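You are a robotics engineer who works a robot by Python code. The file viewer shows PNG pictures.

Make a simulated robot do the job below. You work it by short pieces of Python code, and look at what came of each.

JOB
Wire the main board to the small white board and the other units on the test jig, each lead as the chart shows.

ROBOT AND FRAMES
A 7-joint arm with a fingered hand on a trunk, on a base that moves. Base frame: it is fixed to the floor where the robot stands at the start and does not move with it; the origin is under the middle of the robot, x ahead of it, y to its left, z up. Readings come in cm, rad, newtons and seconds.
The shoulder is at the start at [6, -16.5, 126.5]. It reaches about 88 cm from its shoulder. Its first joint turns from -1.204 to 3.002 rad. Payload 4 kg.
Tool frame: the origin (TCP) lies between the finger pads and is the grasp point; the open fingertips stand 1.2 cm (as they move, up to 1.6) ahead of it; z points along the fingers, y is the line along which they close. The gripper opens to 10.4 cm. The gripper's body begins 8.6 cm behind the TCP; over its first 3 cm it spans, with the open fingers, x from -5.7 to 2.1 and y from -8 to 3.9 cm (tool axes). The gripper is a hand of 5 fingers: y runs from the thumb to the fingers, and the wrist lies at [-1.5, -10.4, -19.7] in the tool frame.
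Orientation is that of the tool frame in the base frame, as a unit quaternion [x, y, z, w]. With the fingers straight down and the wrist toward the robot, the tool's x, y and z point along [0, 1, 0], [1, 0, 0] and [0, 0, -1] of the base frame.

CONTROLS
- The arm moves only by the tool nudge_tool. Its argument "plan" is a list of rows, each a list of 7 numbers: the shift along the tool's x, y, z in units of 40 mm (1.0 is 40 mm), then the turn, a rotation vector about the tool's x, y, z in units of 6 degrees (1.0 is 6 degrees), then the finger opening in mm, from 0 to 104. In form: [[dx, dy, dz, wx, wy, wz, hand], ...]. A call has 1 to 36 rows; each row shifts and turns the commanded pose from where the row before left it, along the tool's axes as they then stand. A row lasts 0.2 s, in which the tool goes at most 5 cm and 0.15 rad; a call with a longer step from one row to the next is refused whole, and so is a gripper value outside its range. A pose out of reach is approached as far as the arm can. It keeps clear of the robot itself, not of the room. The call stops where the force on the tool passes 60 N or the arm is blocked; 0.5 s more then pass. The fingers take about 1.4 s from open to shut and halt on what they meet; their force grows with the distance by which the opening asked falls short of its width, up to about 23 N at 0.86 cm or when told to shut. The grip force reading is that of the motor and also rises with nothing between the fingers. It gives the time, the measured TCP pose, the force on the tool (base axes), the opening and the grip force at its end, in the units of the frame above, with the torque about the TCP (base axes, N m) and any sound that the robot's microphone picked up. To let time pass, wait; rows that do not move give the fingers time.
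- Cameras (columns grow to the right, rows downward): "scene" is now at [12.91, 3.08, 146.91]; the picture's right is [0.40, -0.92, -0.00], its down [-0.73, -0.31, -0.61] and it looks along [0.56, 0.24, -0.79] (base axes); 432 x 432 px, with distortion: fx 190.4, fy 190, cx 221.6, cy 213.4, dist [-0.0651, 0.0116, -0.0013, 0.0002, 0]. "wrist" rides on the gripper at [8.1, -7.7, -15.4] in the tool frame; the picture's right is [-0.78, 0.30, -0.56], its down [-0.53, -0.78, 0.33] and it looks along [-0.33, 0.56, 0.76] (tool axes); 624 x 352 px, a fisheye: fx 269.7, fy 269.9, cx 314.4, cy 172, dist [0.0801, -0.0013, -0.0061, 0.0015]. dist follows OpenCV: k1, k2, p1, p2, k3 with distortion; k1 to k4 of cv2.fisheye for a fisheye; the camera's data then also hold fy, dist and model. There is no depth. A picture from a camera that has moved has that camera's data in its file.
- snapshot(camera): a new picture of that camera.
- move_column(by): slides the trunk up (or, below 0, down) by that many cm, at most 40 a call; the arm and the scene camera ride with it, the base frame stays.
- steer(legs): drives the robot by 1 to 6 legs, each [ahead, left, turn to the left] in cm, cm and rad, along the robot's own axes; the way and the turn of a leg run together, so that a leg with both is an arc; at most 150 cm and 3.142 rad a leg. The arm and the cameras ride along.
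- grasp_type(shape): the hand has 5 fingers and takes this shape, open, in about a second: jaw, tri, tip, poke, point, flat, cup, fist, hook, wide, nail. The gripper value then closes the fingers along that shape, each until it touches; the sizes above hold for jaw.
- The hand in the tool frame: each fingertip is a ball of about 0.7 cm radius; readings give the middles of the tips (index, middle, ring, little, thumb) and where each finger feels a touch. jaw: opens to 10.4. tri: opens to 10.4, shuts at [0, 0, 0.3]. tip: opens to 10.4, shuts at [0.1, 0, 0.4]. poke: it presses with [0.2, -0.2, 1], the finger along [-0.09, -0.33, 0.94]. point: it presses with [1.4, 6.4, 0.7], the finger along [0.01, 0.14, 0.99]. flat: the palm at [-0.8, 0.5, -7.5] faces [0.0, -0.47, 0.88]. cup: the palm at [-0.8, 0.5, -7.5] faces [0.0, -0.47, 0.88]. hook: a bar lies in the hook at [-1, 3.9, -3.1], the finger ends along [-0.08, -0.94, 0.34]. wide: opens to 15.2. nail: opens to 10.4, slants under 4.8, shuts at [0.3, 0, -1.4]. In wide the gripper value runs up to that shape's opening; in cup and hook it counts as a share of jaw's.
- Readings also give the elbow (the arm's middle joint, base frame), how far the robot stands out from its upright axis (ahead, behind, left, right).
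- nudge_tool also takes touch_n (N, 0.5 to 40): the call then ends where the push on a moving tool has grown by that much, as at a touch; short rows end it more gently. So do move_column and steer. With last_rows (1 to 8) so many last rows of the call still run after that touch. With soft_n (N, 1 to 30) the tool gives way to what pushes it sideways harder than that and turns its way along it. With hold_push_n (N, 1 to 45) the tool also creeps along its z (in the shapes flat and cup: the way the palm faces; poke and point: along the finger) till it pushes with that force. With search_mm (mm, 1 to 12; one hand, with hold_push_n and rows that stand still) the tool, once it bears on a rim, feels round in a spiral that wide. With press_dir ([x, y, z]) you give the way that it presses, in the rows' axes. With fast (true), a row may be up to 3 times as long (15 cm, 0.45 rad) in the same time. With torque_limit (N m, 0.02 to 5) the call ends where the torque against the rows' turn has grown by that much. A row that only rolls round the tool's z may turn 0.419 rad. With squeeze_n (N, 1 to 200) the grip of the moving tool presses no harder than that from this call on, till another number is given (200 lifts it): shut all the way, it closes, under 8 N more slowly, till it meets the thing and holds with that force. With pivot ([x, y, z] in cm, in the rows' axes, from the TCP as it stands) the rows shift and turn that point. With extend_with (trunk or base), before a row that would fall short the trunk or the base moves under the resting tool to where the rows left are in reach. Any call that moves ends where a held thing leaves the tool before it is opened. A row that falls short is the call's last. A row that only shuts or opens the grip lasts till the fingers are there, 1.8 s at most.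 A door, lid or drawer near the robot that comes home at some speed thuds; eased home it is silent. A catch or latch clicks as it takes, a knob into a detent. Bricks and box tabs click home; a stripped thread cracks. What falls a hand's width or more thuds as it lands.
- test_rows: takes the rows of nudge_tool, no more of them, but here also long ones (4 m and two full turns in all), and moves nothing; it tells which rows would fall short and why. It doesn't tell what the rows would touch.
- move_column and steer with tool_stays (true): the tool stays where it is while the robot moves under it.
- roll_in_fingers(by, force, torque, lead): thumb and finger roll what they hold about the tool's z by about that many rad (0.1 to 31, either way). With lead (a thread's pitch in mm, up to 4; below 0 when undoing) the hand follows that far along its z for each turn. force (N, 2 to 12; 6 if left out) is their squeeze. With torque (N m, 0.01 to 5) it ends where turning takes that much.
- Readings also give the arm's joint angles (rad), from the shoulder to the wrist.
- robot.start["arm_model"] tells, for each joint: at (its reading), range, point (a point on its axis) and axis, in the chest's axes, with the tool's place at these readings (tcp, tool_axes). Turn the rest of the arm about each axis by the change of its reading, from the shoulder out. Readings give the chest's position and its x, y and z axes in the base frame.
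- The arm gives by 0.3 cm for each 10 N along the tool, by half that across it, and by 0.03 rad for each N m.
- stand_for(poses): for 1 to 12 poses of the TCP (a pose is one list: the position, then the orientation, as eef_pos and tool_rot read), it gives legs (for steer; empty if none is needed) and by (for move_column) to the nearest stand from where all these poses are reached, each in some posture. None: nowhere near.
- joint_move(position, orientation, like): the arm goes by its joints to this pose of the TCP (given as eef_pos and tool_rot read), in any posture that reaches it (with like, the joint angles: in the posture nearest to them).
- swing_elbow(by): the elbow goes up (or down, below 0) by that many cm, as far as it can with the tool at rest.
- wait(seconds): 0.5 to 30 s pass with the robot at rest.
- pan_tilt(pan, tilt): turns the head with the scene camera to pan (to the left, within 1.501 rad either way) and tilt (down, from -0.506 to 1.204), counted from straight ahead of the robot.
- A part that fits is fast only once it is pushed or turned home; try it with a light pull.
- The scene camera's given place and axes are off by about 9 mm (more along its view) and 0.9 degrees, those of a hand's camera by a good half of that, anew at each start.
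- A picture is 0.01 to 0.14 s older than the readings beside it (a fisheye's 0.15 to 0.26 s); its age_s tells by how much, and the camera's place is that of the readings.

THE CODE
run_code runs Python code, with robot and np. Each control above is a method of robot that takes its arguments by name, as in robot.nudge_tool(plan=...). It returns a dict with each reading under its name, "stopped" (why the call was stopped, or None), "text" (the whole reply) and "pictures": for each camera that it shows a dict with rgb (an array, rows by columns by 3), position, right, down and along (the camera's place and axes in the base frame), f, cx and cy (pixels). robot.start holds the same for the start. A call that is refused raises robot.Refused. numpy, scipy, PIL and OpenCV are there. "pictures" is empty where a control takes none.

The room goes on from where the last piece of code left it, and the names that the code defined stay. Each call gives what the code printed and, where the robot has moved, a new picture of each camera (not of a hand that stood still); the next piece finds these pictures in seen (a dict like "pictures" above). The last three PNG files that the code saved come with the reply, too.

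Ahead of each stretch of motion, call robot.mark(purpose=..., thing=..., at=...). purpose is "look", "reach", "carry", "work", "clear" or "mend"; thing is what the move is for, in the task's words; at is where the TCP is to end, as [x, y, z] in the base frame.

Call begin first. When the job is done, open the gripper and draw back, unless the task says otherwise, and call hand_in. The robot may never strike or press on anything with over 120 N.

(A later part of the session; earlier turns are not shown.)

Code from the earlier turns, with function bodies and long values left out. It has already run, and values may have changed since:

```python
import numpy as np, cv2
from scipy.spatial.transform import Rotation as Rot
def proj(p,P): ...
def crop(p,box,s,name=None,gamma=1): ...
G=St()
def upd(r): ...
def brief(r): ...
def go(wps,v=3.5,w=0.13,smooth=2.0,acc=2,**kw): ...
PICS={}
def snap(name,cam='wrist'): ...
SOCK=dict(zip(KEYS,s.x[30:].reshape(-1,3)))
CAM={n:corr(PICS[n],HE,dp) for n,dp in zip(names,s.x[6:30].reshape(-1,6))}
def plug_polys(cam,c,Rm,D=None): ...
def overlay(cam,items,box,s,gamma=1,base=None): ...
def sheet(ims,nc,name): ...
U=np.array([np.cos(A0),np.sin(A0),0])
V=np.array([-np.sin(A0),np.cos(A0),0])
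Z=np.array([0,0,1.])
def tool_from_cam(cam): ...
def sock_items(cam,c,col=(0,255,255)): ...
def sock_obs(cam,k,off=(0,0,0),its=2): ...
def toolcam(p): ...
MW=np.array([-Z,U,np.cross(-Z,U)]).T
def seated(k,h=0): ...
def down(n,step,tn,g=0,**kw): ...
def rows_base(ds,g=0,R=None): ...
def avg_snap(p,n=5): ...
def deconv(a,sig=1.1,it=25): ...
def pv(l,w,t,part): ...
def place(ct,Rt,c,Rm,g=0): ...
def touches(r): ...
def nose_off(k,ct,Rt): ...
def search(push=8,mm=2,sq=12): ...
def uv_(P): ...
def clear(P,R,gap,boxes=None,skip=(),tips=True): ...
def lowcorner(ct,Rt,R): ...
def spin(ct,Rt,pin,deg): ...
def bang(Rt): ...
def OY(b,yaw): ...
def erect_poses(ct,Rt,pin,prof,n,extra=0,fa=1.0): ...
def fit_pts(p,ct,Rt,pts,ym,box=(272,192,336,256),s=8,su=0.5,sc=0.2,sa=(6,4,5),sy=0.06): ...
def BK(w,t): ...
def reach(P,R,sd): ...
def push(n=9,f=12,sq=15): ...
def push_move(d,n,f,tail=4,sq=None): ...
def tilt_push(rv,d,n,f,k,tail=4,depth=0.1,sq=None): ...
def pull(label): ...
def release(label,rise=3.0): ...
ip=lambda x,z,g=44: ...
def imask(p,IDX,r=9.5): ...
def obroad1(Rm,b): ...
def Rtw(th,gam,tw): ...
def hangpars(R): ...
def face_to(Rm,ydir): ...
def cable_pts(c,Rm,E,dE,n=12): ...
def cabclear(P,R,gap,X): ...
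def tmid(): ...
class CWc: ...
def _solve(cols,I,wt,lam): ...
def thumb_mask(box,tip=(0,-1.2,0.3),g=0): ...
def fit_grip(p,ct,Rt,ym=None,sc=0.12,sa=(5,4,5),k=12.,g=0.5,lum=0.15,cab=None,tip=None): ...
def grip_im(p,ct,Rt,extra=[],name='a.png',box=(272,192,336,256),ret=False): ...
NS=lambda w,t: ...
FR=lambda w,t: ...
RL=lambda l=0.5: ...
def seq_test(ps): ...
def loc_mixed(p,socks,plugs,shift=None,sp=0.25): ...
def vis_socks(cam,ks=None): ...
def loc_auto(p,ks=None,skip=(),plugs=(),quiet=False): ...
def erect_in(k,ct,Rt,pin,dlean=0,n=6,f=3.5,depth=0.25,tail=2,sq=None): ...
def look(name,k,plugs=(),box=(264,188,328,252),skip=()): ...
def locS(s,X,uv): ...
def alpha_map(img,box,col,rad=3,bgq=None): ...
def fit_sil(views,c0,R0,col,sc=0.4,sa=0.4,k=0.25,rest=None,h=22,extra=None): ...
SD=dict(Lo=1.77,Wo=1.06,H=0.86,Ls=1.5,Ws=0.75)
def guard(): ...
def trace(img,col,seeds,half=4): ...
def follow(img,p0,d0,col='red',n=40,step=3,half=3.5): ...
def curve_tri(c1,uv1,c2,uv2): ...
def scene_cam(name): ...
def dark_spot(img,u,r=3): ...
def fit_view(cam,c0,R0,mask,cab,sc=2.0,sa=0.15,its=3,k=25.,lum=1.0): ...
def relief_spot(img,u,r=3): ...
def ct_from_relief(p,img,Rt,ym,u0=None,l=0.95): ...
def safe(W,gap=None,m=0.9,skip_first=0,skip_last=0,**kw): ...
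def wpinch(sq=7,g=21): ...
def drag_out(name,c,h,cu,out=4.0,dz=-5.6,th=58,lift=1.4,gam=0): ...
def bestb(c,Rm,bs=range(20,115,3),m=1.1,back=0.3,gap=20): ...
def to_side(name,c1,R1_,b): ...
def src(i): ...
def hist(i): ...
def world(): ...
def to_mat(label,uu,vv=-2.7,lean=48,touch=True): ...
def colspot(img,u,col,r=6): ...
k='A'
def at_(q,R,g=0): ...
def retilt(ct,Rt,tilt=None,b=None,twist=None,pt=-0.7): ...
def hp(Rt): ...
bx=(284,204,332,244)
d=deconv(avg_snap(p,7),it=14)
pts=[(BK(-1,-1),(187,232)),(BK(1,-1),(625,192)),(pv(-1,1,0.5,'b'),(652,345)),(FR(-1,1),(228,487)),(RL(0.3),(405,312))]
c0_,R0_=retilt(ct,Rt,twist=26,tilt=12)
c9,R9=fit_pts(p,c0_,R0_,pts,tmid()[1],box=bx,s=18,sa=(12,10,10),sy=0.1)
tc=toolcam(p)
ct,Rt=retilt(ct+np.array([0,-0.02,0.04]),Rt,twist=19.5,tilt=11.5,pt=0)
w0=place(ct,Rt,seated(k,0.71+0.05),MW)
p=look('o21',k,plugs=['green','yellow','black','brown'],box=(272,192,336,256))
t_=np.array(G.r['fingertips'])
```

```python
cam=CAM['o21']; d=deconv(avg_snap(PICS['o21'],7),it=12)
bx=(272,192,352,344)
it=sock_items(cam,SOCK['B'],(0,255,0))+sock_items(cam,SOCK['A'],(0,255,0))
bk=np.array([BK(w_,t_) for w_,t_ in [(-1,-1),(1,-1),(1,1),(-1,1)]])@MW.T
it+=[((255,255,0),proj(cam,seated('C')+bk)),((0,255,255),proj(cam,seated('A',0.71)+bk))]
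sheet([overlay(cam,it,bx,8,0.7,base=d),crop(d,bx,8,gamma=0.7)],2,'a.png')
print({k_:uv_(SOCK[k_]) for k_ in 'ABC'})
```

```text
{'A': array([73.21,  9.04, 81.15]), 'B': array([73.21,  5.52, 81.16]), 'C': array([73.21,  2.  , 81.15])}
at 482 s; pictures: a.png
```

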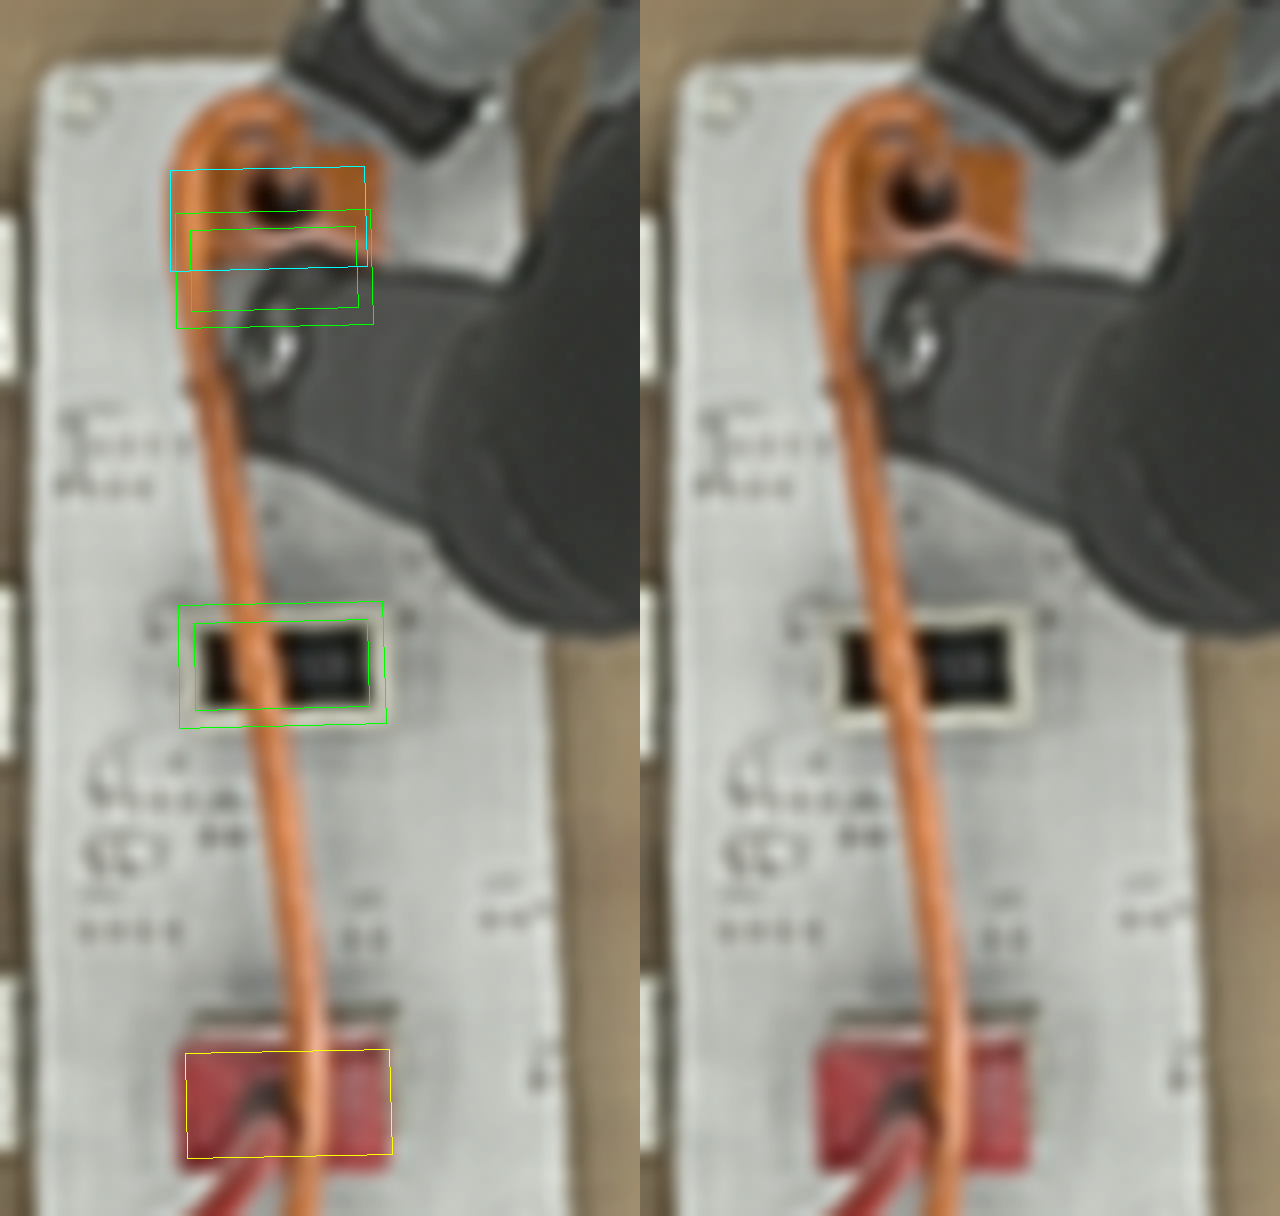

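```python
r=upd(robot.nudge_tool(plan=rows_base([0.25*Z,0.15*Z-0.08*U-0.08*V,0*Z]))); brief(r); print(r['fingertips'])
p=snap('tmp'); p=snap('o22'); cam=loc_auto(p,skip='AB',plugs=['green','yellow','black','brown']); 
uvB,e=sock_obs(cam,'B'); print(uvB-proj(cam,SOCK['B'])[0],e); CAM['o22']=cam; G.P,G.R=tool_from_cam(cam)
bx=(284,200,332,240); d=deconv(avg_snap(p,7),it=14)
sheet([crop(d,bx,18,gamma=0.6),overlay(cam,sock_items(cam,SOCK['A'],(0,255,0))+[((0,255,255),proj(cam,seated('A',0.71)+bk))],bx,18,0.6,base=d)],2,'a.png')
print('pinch over socket',uv_(G.P+G.R.apply(tmid())-SOCK[k]))
```

```text
t 482.9 | eef_pos [72.71, 12.76, 82.65] | tool_rot [0.167, 0.943, -0.061, -0.281] | wrist_force [0.5, -0.3, 0.1] | wrist_torque [0.01, 0.01, 0.0] | finger_gap 0.0 | grip_force 4.3 | joint angles [0.178, 0.651, -0.778, 1.499, 0.471, -0.569, 1.223] | elbow [97.16, -22.3, 113.37]
   >> None ['touch: [[0.11, 0.36, 0.39], -, -, -, [-0.07, -0.46, 0.29]]', "joints allow a turn about the tool's z of: [2.618, -1.92]"]
[[0.24, 0.62, 0.38], [-0.87, -0.27, -5.57], [-2.52, -0.55, -6.37], [-3.58, -0.55, -6.91], [-0.25, -0.96, 0.33]]
loc d [ 0.1  -0.03  0.1 ] {'green': 0.1, 'yellow': 0.2, 'black': 0.7, 'brown': 0.5}
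[1.12 0.35] 17.8427034924384
pinch over socket [-0.08  0.1   1.24]
at 483 s; pictures: scene, wrist, a.png
```

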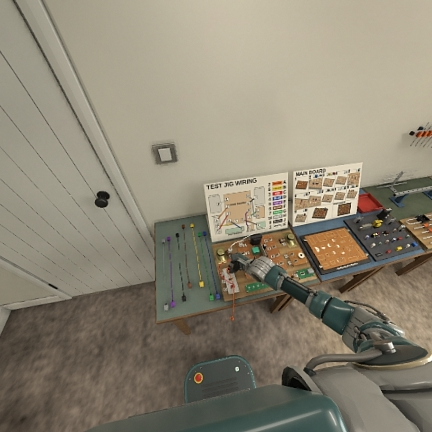

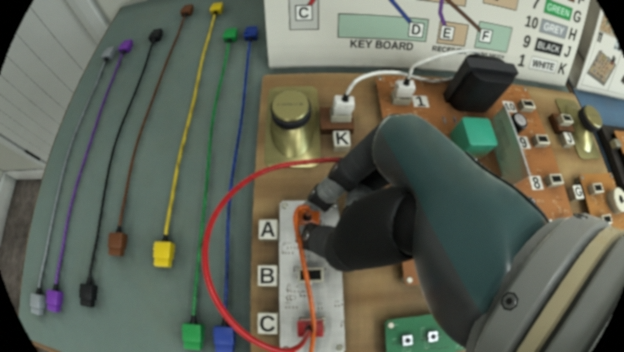

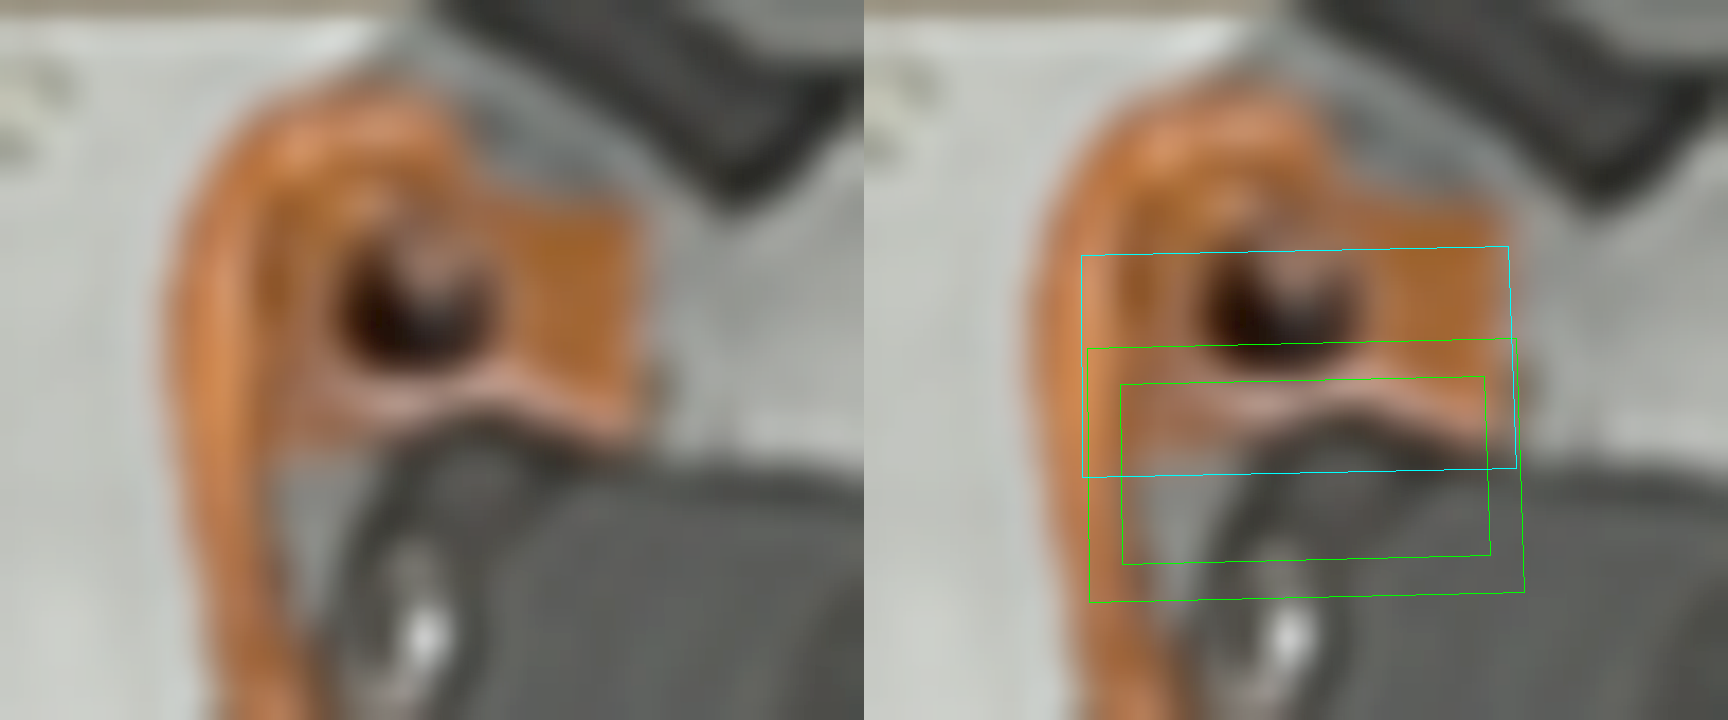

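```python
def tipR(b):
    t_=np.array(G.r['fingertips']); th=touches(G.r); y=(t_[0]-t_[4])/np.linalg.norm(t_[0]-t_[4])
    if th[0] and th[4]: y2=np.subtract(th[0],th[4]); y=y+0.4*y2/np.linalg.norm(y2)
    y/=np.linalg.norm(y); b=np.radians(b); l=np.array([-np.sin(b),0,np.cos(b)]); l[1]=-(l@y)/y[1]; l/=np.linalg.norm(l); t=-y
    return np.array([l,np.cross(t,l),t]).T
def pmid(): t_=np.array(G.r['fingertips']); return ((t_[0]+t_[4])/2+tmid())/2
R0_=tipR(31); print(hp(R0_),pmid(),R0_[:,1]@Rt[:,1]); c0_=pmid()-0.62*R0_[:,0]
pts=[(BK(1,-1),(642,210)),(BK(1,1),(628,425)),(RL(0.25),(414,302)),(pv(-1,0.3,-1,'b'),(500,200))]
c9,R9=fit_pts(p,c0_,R0_,pts,c0_[1],box=bx,s=18,sc=0.08,sa=(3,4,8),sy=0.06)
print('pin in plug',R9.T@(pmid()-c9)); print('l world',uv_(G.R.apply(R9[:,0])),'w',uv_(G.R.apply(R9[:,1])),'nose',nose_off(k,c9,R9))
tc=toolcam(p)
sheet([overlay(tc,[((0,255,255) if l==1 else (255,0,255),uv) for l,uv in plug_polys(tc,c9,R9)]+sock_items(cam,SOCK[k],(0,255,0)),bx,16,0.6,base=d)],1,'a.png')
```

```text
b 31.0 tilt 5.5 twist 15.1 [ 0.01 -0.11  0.35] 0.9959244410533737
held c [ 0.27 -0.19 -0.18] b 32.9 tilt 9.8 twist 14.5 nose [-0.47  0.04  0.97] [ 0.1 -0.1  0.3  0.4  0.1 -0.6 -0.5  0.1]
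pin in plug [ 0.59 -0.07 -0.  ]
l world [ 0.01 -0.05 -1.  ] w [ 1.   -0.08  0.02] nose [-0.02 -0.    0.44]
at 483 s; pictures: a.png
```

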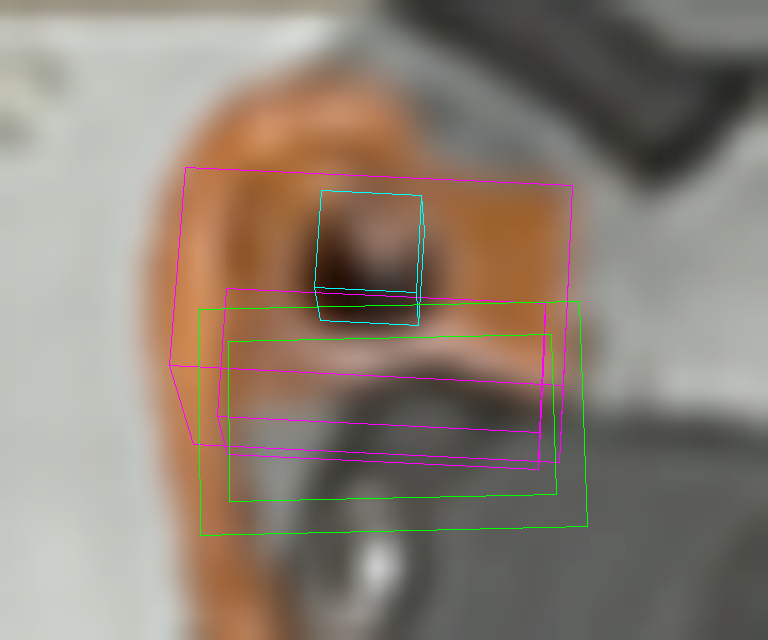

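```python
ct,Rt=c9.copy(),R9.copy()
w0=place(ct,Rt,seated(k,0.71+0.2)+0.04*U,MW)
r=go([w0],v=0.5,w=0.07,acc=1,quiet=True)
r=down(10,0.08,2.5)
p=snap('tmp'); p=look('o23',k,plugs=['green','yellow','black','brown'],box=(272,192,336,256),skip='B')
print('tip line',hp(tipR(bang(Rt))))
```

```text
t 485.5 | eef_pos [72.84, 12.79, 82.31] | tool_rot [0.125, 0.948, -0.05, -0.288] | wrist_force [0.0, -0.2, 2.0] | wrist_torque [-0.02, -0.02, 0.01] | finger_gap 0.0 | grip_force 4.8 | joint angles [0.208, 0.682, -0.838, 1.464, 0.55, -0.459, 1.131] | elbow [97.85, -21.94, 113.9]
   >> stopped in row 5: the force on the tool changed by as much as was asked; the commanded pose now lies on the row's line, as far along as the tool got ['touch: [[0.05, 0.33, 0.5], -, -, -, [-0.16, -0.48, 0.29]]', "joints allow a turn about the tool's z of: [2.618, -0.349]", "stopped in row 5: the force on the tool changed by as much as was asked; the commanded pose now lies on the row's line, as far along as the tool got"]
[[0.24, 0.62, 0.38], [-0.87, -0.27, -5.57], [-2.52, -0.55, -6.37], [-3.58, -0.55, -6.91], [-0.25, -0.96, 0.33]]
loc d [ 0.12 -0.01  0.1 ] {'green': 0.2, 'yellow': 0.3, 'black': 0.9, 'brown': 0.4}
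nose [0.15 0.04 0.16] pinch over socket [0.11 0.06 0.89]
tip line b 32.9 tilt 4.6 twist 16.6
at 486 s; pictures: scene, wrist, a.png
```

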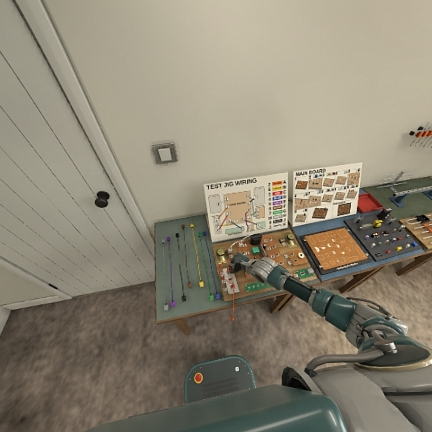

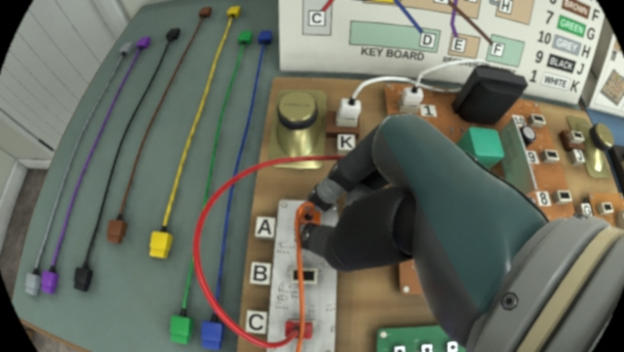

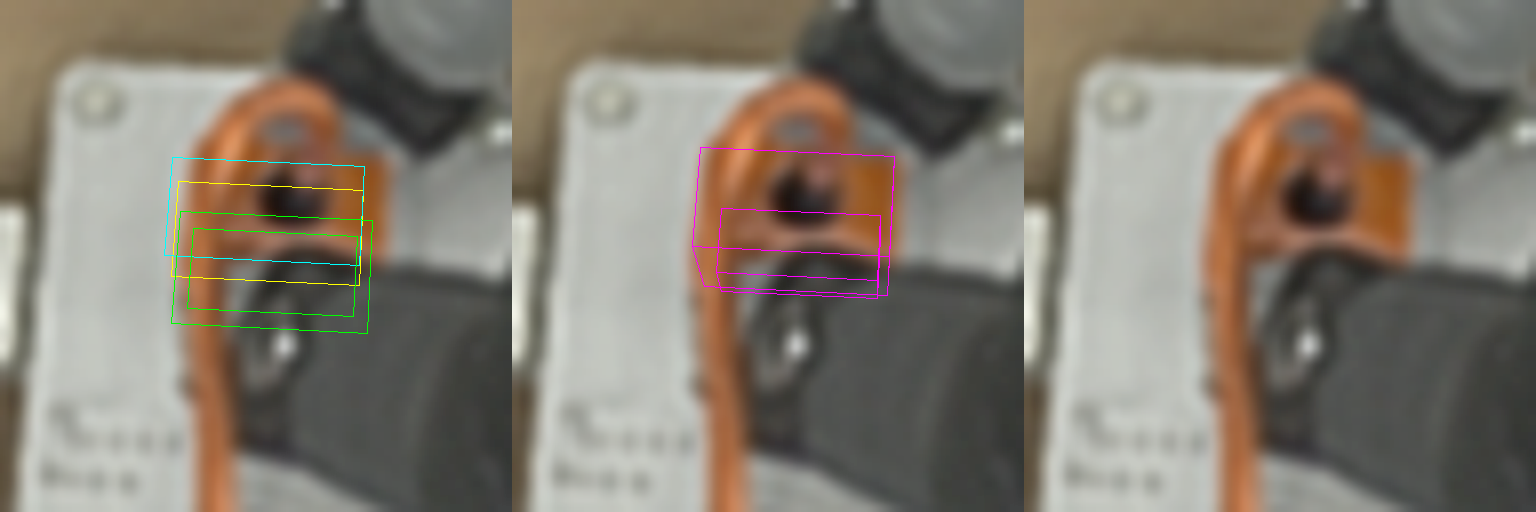

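```python
dn=G.R.inv().apply([0,0,-1.]).tolist()
seq=[-0.05*U,-0.05*U-0.04*V,-0.04*U-0.04*V,-0.04*U+0.06*V,-0.04*U+0.06*V,-0.02*U-0.04*V,0*U,0*U,0*U]
r=upd(robot.nudge_tool(plan=rows_base(seq),hold_push_n=2.2,press_dir=dn)); brief(r); print(r['fingertips'])
p=snap('tmp'); p=look('o24',k,plugs=['green','yellow','black','brown'],box=(272,192,336,256),skip='B')
```

```text
t 487.8 | eef_pos [72.59, 12.78, 82.38] | tool_rot [0.125, 0.948, -0.05, -0.288] | wrist_force [1.5, -0.8, 3.0] | wrist_torque [0.02, 0.02, -0.01] | finger_gap 0.0 | grip_force 4.4 | joint angles [0.204, 0.677, -0.834, 1.466, 0.541, -0.466, 1.134] | elbow [97.57, -22.18, 114.08]
   >> None ['mean force: [1.34, -0.54, 2.49]', 'touch: [[0.12, 0.38, 0.39], -, -, -, [-0.05, -0.45, 0.32]]', "joints allow a turn about the tool's z of: [2.618, -1.745]"]
[[0.24, 0.62, 0.38], [-0.87, -0.27, -5.57], [-2.52, -0.55, -6.37], [-3.58, -0.55, -6.91], [-0.25, -0.96, 0.33]]
loc d [ 0.11 -0.06  0.08] {'green': 0.2, 'yellow': 0.3, 'black': 0.8, 'brown': 0.5}
nose [-0.06  0.02  0.22] pinch over socket [-0.14  0.1   1.02]
at 488 s; pictures: scene, wrist, a.png
```

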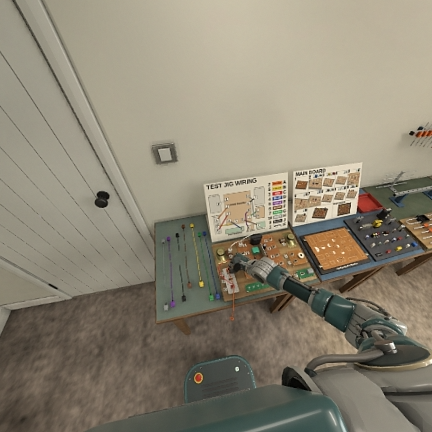

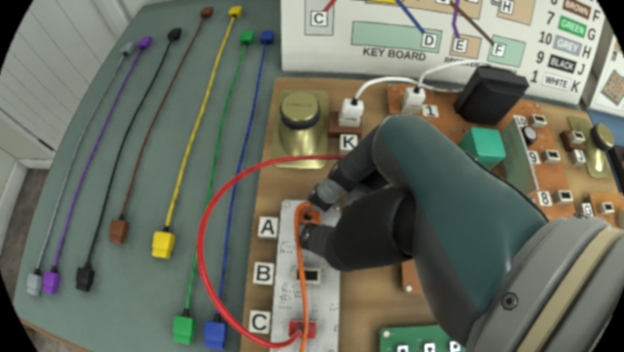

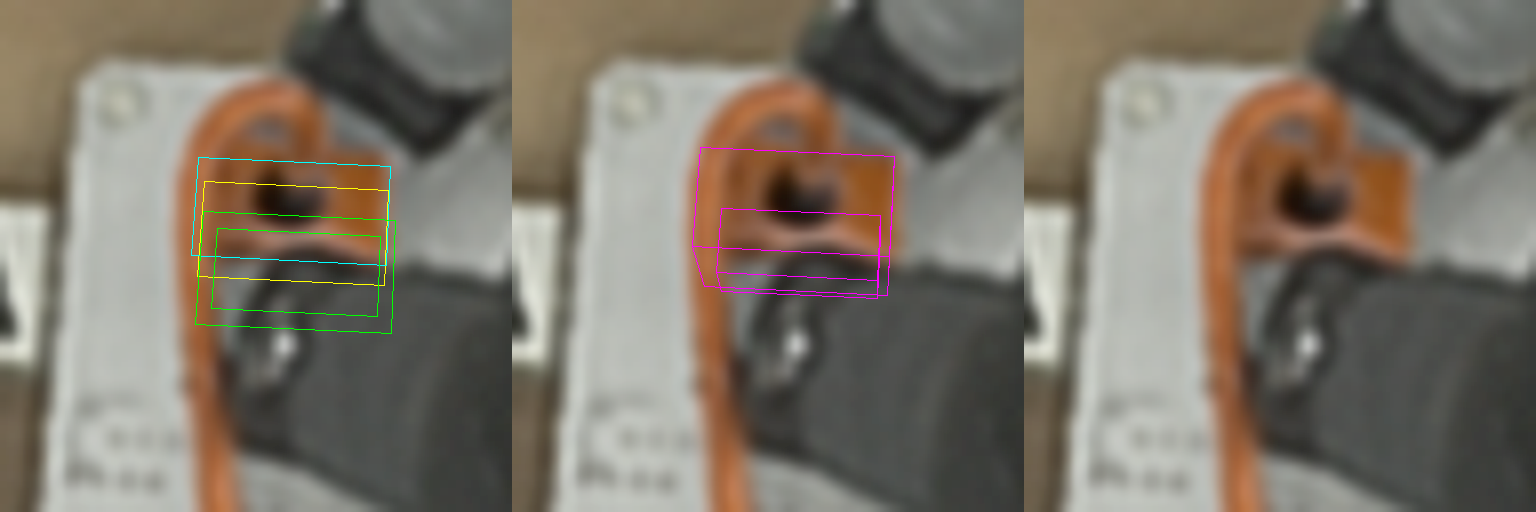

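```python
def creep(d,f=2.2,n=2,tail=2,**kw):
    dn=G.R.inv().apply([0,0,-1.]).tolist(); G.R=Rot.from_quat(G.r['tool_rot'])
    r=upd(robot.nudge_tool(plan=rows_base([np.array(d)/n]*n+[0*Z]*tail),hold_push_n=f,press_dir=dn,**kw))
    print(uv_(G.P-SOCK[k]).round(2),r.get('mean force'),r['wrist_force'],tmid().round(2),r['stopped'],r.get('heard')); return r
z0=82.33
for d_ in (0.1*V+0.04*U,0.1*V,0.08*V):
    r=creep(d_)
    if G.P[2]<z0-0.25: break
p=snap('tmp'); p=look('o25',k,plugs=['green','yellow','black','brown'],box=(272,192,336,256),skip='B')
```

```text
[-0.01  0.24  1.23] [1.58, -1.29, 2.19] [0.7, -1.9, 2.5] [ 0.04 -0.11  0.43] None None
[-0.09  0.52  1.17] [0.63, -1.77, 2.29] [0.2, -3.3, 1.6] [-0.02 -0.07  0.41] None None
[-0.11  0.38  1.22] [0.45, -2.61, 2.14] [0.7, -3.0, 2.0] [ 0.06 -0.18  0.41] None None
loc d [ 0.22 -0.03  0.04] {'green': 0.2, 'yellow': 0.2, 'black': 0.8, 'brown': 0.3}
nose [-0.09  0.25  0.23] pinch over socket [-0.26  0.2   1.02]
at 491 s; pictures: scene, wrist, a.png
```

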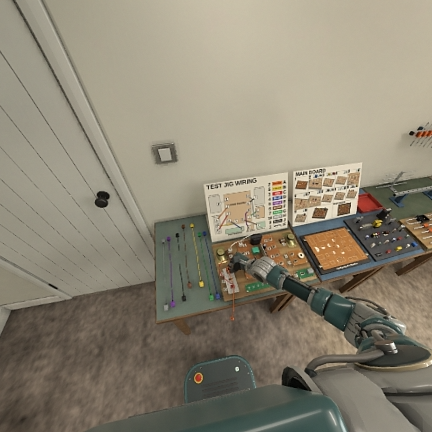

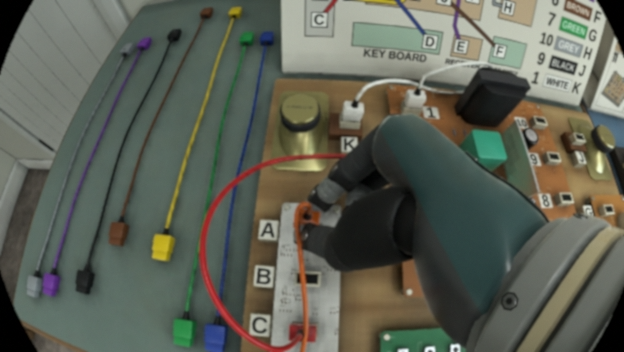

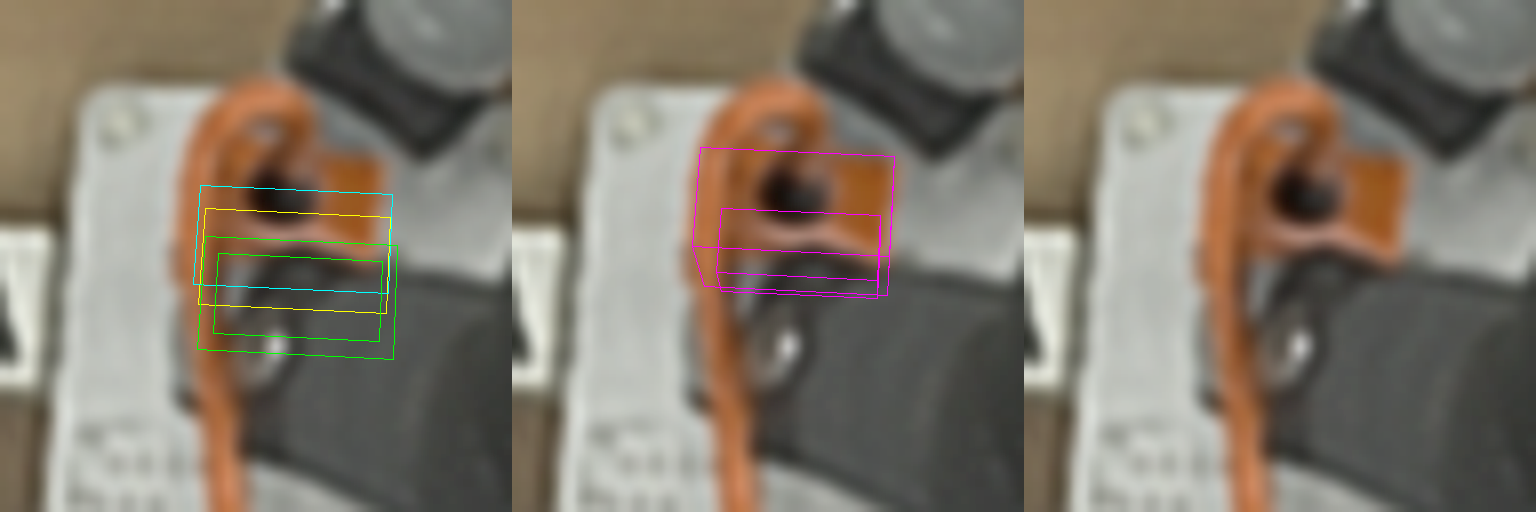

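```python
G.R=Rot.from_quat(G.r['tool_rot'])
r=upd(robot.nudge_tool(plan=rows_base([0.2*Z-0.12*V,0.1*Z+0.22*U-0.03*V,0*Z,0*Z]),squeeze_n=7.5)); brief(r); print(r['fingertips'])
p=snap('tmp'); p=look('o26',k,plugs=['green','yellow','black','brown'],box=(272,192,336,256),skip='B'); print(hp(tipR(30)))
```

```text
t 491.7 | eef_pos [72.89, 12.83, 82.64] | tool_rot [0.125, 0.948, -0.05, -0.288] | wrist_force [0.3, -0.3, -0.2] | wrist_torque [0.0, 0.0, -0.01] | finger_gap 0.0 | grip_force 7.0 | joint angles [0.209, 0.684, -0.834, 1.473, 0.55, -0.469, 1.133] | elbow [97.95, -22.0, 114.05]
   >> None ['mean force: [0.15, -0.6, -0.35]', 'touch: [[0.03, 0.47, 0.41], -, -, -, [-0.1, -0.5, 0.4]]', "joints allow a turn about the tool's z of: [2.793, -0.349]"]
[[0.23, 0.66, 0.49], [-0.84, -0.26, -5.83], [-2.5, -0.46, -6.54], [-3.65, -0.5, -7.09], [-0.2, -0.87, 0.32]]
loc d [ 0.03 -0.11 -0.05] {'green': 0.2, 'yellow': 0.2, 'black': 0.6, 'brown': 0.5}
nose [0.11 0.19 0.52] pinch over socket [0.06 0.26 1.23]
b 30.0 tilt 2.8 twist 13.8
at 492 s; pictures: scene, wrist, a.png
```

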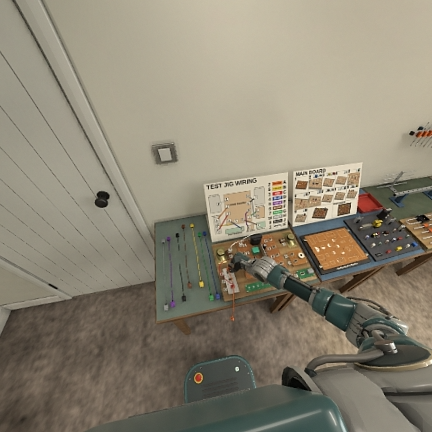

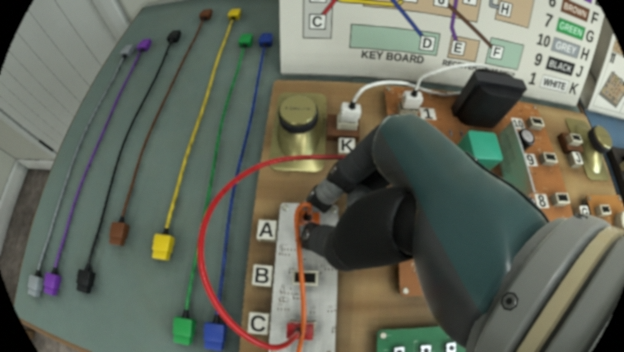

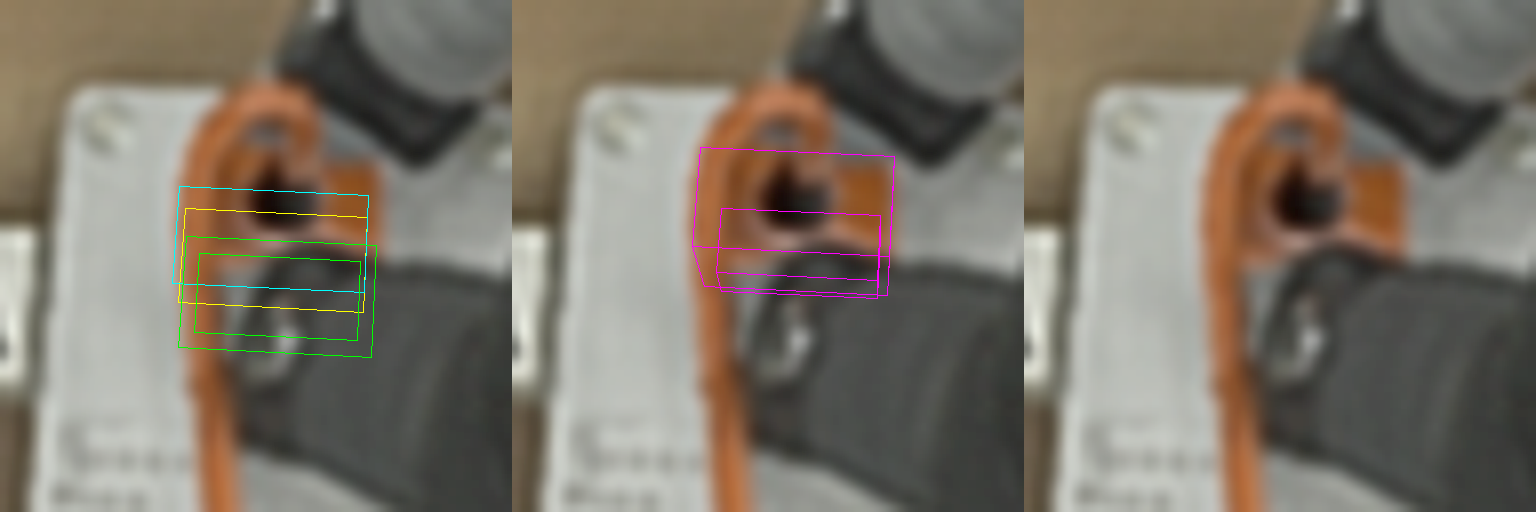

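```python
G.R=Rot.from_quat(G.r['tool_rot'])
r=upd(robot.nudge_tool(plan=rows_base([0.05*U-0.15*V-0.05*Z]+[-0.08*Z]*8),touch_n=2.5)); brief(r)
r=search(9,3.5,8)
p=snap('tmp'); p=look('o27',k,plugs=['green','yellow','black','brown'],box=(272,192,336,256),skip='B'); print(hp(tipR(30)))
```

```text
t 493.7 | eef_pos [72.97, 12.82, 82.4] | tool_rot [0.125, 0.948, -0.05, -0.287] | wrist_force [0.4, -1.4, -0.5] | wrist_torque [-0.03, -0.01, 0.02] | finger_gap 0.0 | grip_force 7.3 | joint angles [0.206, 0.682, -0.834, 1.466, 0.55, -0.464, 1.129] | elbow [97.69, -21.75, 114.17]
   >> stopped in row 7: the force on the tool changed by as much as was asked; the commanded pose now lies on the row's line, as far along as the tool got ['touch: [[0.14, 0.46, 0.4], -, -, -, [-0.1, -0.5, 0.38]]', "joints allow a turn about the tool's z of: [2.618, -0.349]", "stopped in row 7: the force on the tool changed by as much as was asked; the commanded pose now lies on the row's line, as far along as the tool got"]
t 510.6 | eef_pos [73.18, 12.7, 81.81] | tool_rot [0.126, 0.942, -0.058, -0.305] | wrist_force [-0.8, -0.7, 6.5] | wrist_torque [-0.01, 0.05, 0.02] | finger_gap 0.0 | grip_force 7.8 | joint angles [0.225, 0.691, -0.864, 1.419, 0.654, -0.405, 1.07] | elbow [97.91, -21.55, 114.04]
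   >> None ['mean force: [0.88, -1.2, 5.62]', 'touch: [[0.32, 0.31, 0.37], -, -, -, [-0.06, -0.61, 0.42]]', "joints allow a turn about the tool's z of: [2.618, -0.175]", 'the tool went since the first touch: [0.32, -0.02, -0.51]']
[[0.24, 0.51, 0.45], [-0.84, -0.26, -5.83], [-2.66, -0.37, -6.58], [-3.65, -0.5, -7.09], [-0.13, -0.86, 0.38]]
loc d [ 0.16  0.06 -0.04] {'8': 0.1, '9': 0.0, 'green': 0.1, 'yellow': 0.2, 'black': 0.8, 'brown': 0.7}
nose [ 0.48  0.03 -0.44] pinch over socket [0.31 0.03 0.4 ]
b 30.0 tilt 7.7 twist 15.3
at 511 s; pictures: scene, wrist, a.png
```

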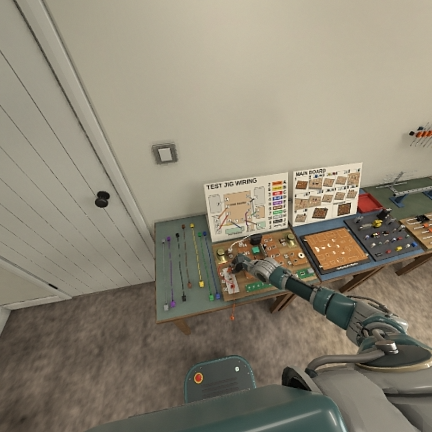

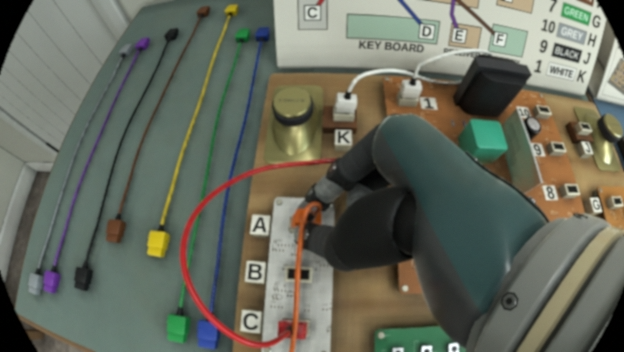

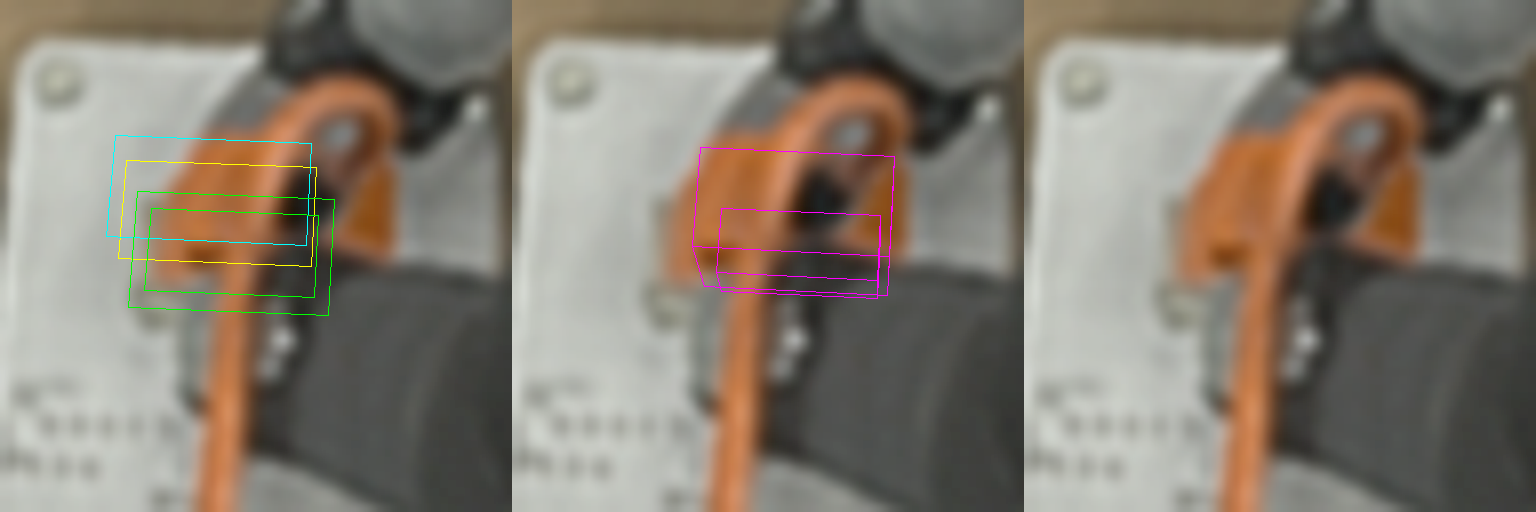

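```python
p=PICS['o27']; cam=CAM['o27']; bx=(280,198,328,238); d=deconv(avg_snap(p,7),it=14)
sheet([crop(d,bx,18,gamma=0.7),overlay(cam,sock_items(cam,SOCK['A'],(0,255,0)),bx,18,0.7,base=d)],2,'a.png'); print(SD)
```

```text
{'Lo': 1.77, 'Wo': 1.06, 'H': 0.86, 'Ls': 1.5, 'Ws': 0.75}
at 511 s; pictures: a.png
```

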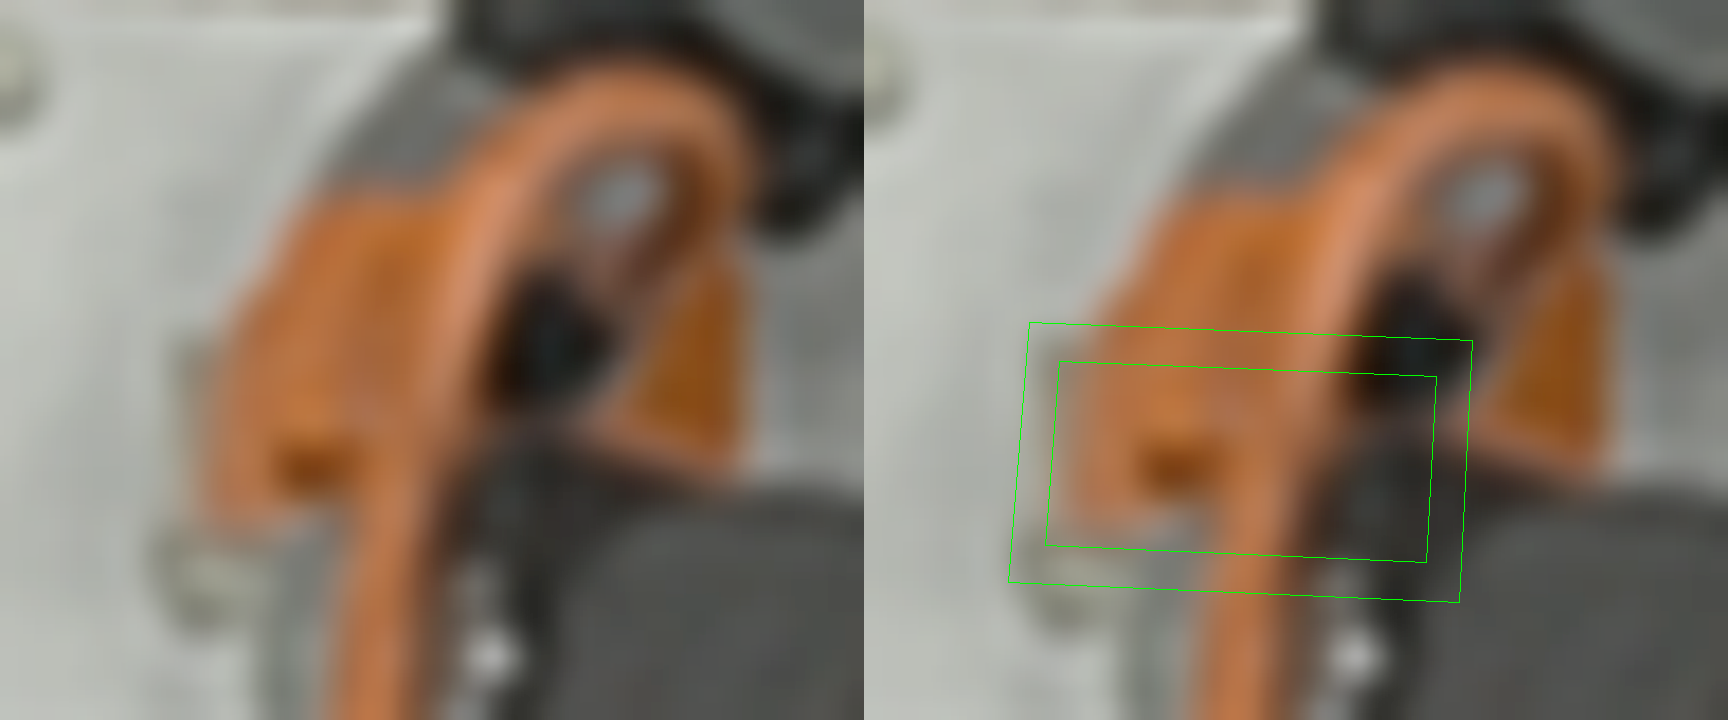

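```python
R0_=tipR(14); c0_=pmid()-0.7*R0_[:,0]
pts=[(BK(-1,-1),(322,197)),(BK(1,1),(738,455)),(pv(-1,1,-0.6,'b'),(746,275)),(RL(0.15),(550,340)),(FR(-1,-1),(268,285)),(NS(-1,1),(208,520)),(BK(-1,1),(305,435))]
c9,R9=fit_pts(p,c0_,R0_,pts,c0_[1],box=bx,s=18,sc=0.2,sa=(4,5,10),sy=0.08)
print('pin in plug',R9.T@(pmid()-c9)); print('l world',uv_(G.R.apply(R9[:,0])),'w',uv_(G.R.apply(R9[:,1])),'nose',nose_off(k,c9,R9))
for w_ in (-1,1): print(w_,uv_(G.P+G.R.apply(c9+R9@NS(w_,0))-SOCK[k]))
tc=toolcam(p)
sheet([overlay(tc,[((0,255,255) if l==1 else (255,0,255),uv) for l,uv in plug_polys(tc,c9,R9)]+sock_items(cam,SOCK[k],(0,255,0)),bx,16,0.6,base=d)],1,'a.png')
```

```text
held c [ 0.38 -0.19 -0.27] b 17.0 tilt 6.1 twist 18.7 nose [-0.03 -0.04  1.05] [ 0.   0.2  0.3  0.6 -0.   0.6 -0.3 -0.9 -1.3  0.4  0.9 -0.4  0.4 -0.4]
pin in plug [0.73 0.06 0.07]
l world [-0.31  0.01 -0.95] w [ 0.95  0.03 -0.31] nose [ 0.07  0.08 -0.24]
-1 [-0.6   0.06 -0.02]
1 [ 0.73  0.1  -0.45]
at 511 s; pictures: a.png
```

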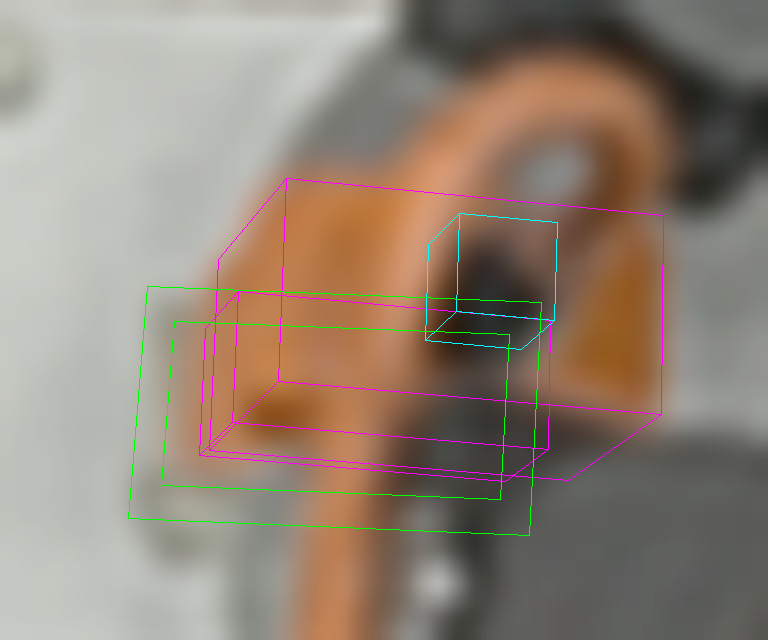

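```python
ct,Rt=c9.copy(),R9.copy()
r=tilt_push((0,-20,0),0.05*U,6,3,k,tail=3,depth=0.24)
p=snap('tmp'); p=look('o28',k,plugs=['green','yellow','black','brown'],box=(272,192,336,256),skip='B'); print(hp(tipR(17)))
```

```text
t 512.8 | eef_pos [72.85, 12.69, 81.85] | tool_rot [0.132, 0.982, -0.024, -0.135] | wrist_force [-0.1, -0.3, 4.1] | wrist_torque [0.0, 0.07, 0.0] | finger_gap 0.0 | grip_force 7.5 | joint angles [0.159, 0.557, -0.75, 1.546, 0.122, -0.803, 1.201] | elbow [94.02, -22.57, 111.44]
   >> None ['mean force: [-0.58, -0.36, 4.48]', 'touch: [[0.29, 0.27, 0.37], -, -, -, [-0.07, -0.54, 0.36]]', "joints allow a turn about the tool's z of: [2.967, -0.698]"]
[[0.24, 0.51, 0.45], [-0.84, -0.26, -5.83], [-2.66, -0.37, -6.58], [-3.65, -0.5, -7.09], [-0.17, -0.91, 0.33]]
loc d [ 0.12  0.03 -0.06] {'green': 0.2, 'yellow': 0.3, 'black': 1.0, 'brown': 0.6}
nose [ 0.23  0.05 -0.25] pinch over socket [0.27 0.01 0.46]
b 17.0 tilt 2.0 twist 18.6
at 513 s; pictures: scene, wrist, a.png
```

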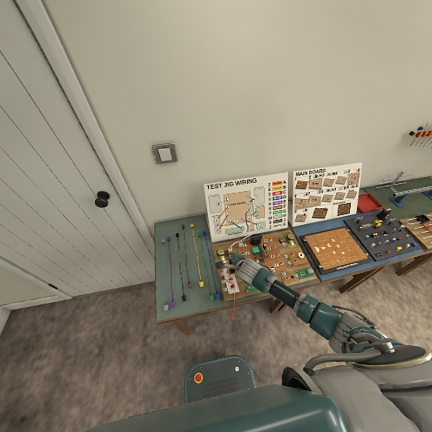

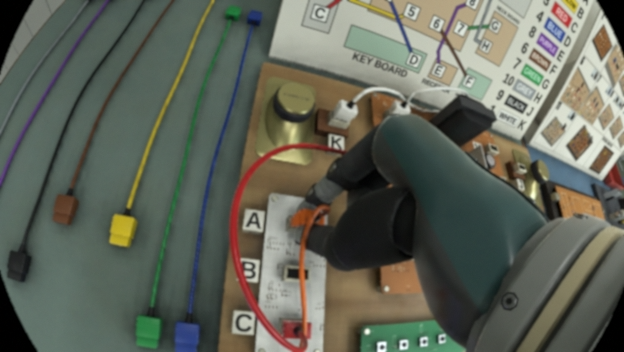

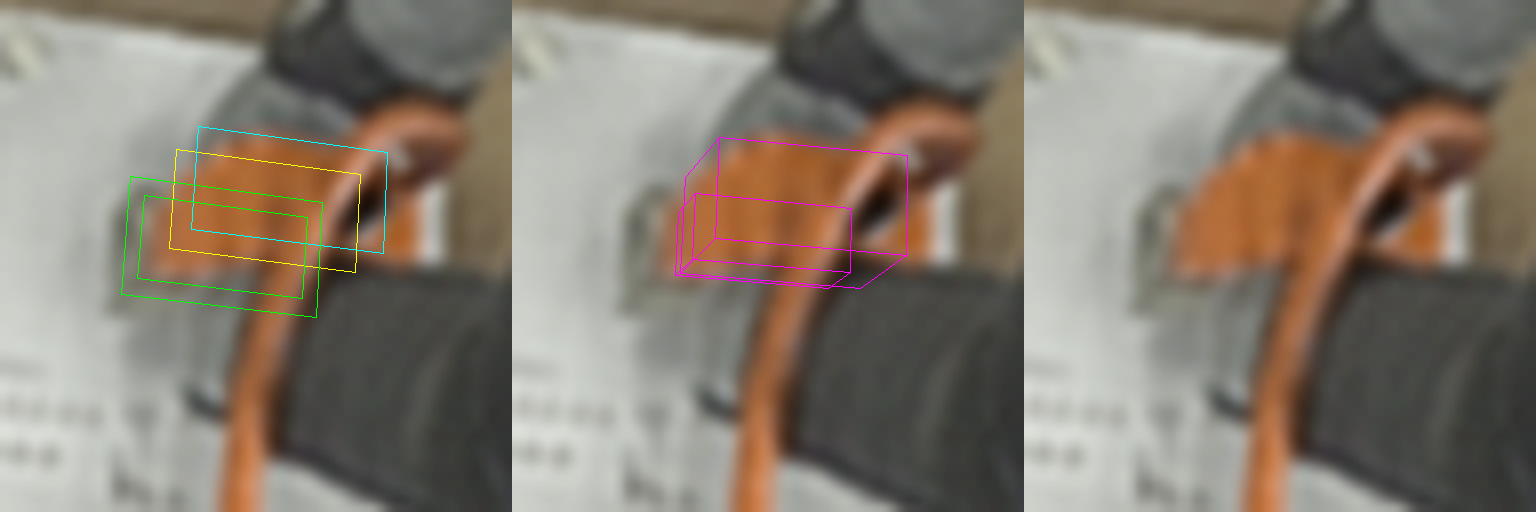

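```python
r=creep(-0.12*U,f=2.5,tail=2); r=creep(-0.12*U,f=2.5,tail=3)
p=snap('tmp'); p=look('o29',k,plugs=['green','yellow','brown'],box=(272,192,336,256),skip='B'); print(hp(tipR(17)),G.r['fingertips'])
```

```text
[0.14 0.19 0.73] [0.01, 0.49, 3.34] [0.0, -0.6, 1.3] [ 0.14 -0.08  0.35] None None
[0.34 0.1  0.86] [0.55, 1.03, 2.32] [1.0, 1.9, 3.3] [ 0.09 -0.04  0.34] None None
loc d [ 0.12 -0.07 -0.  ] {'green': 0.1, 'yellow': 0.5, 'brown': 0.3}
nose [ 0.16 -0.   -0.18] pinch over socket [0.25 0.04 0.53]
b 17.0 tilt 2.4 twist 18.9 [[0.3, 0.63, 0.38], [-0.84, -0.26, -5.83], [-2.66, -0.37, -6.58], [-3.65, -0.5, -7.09], [-0.17, -0.91, 0.33]]
at 515 s; pictures: scene, wrist, a.png
```

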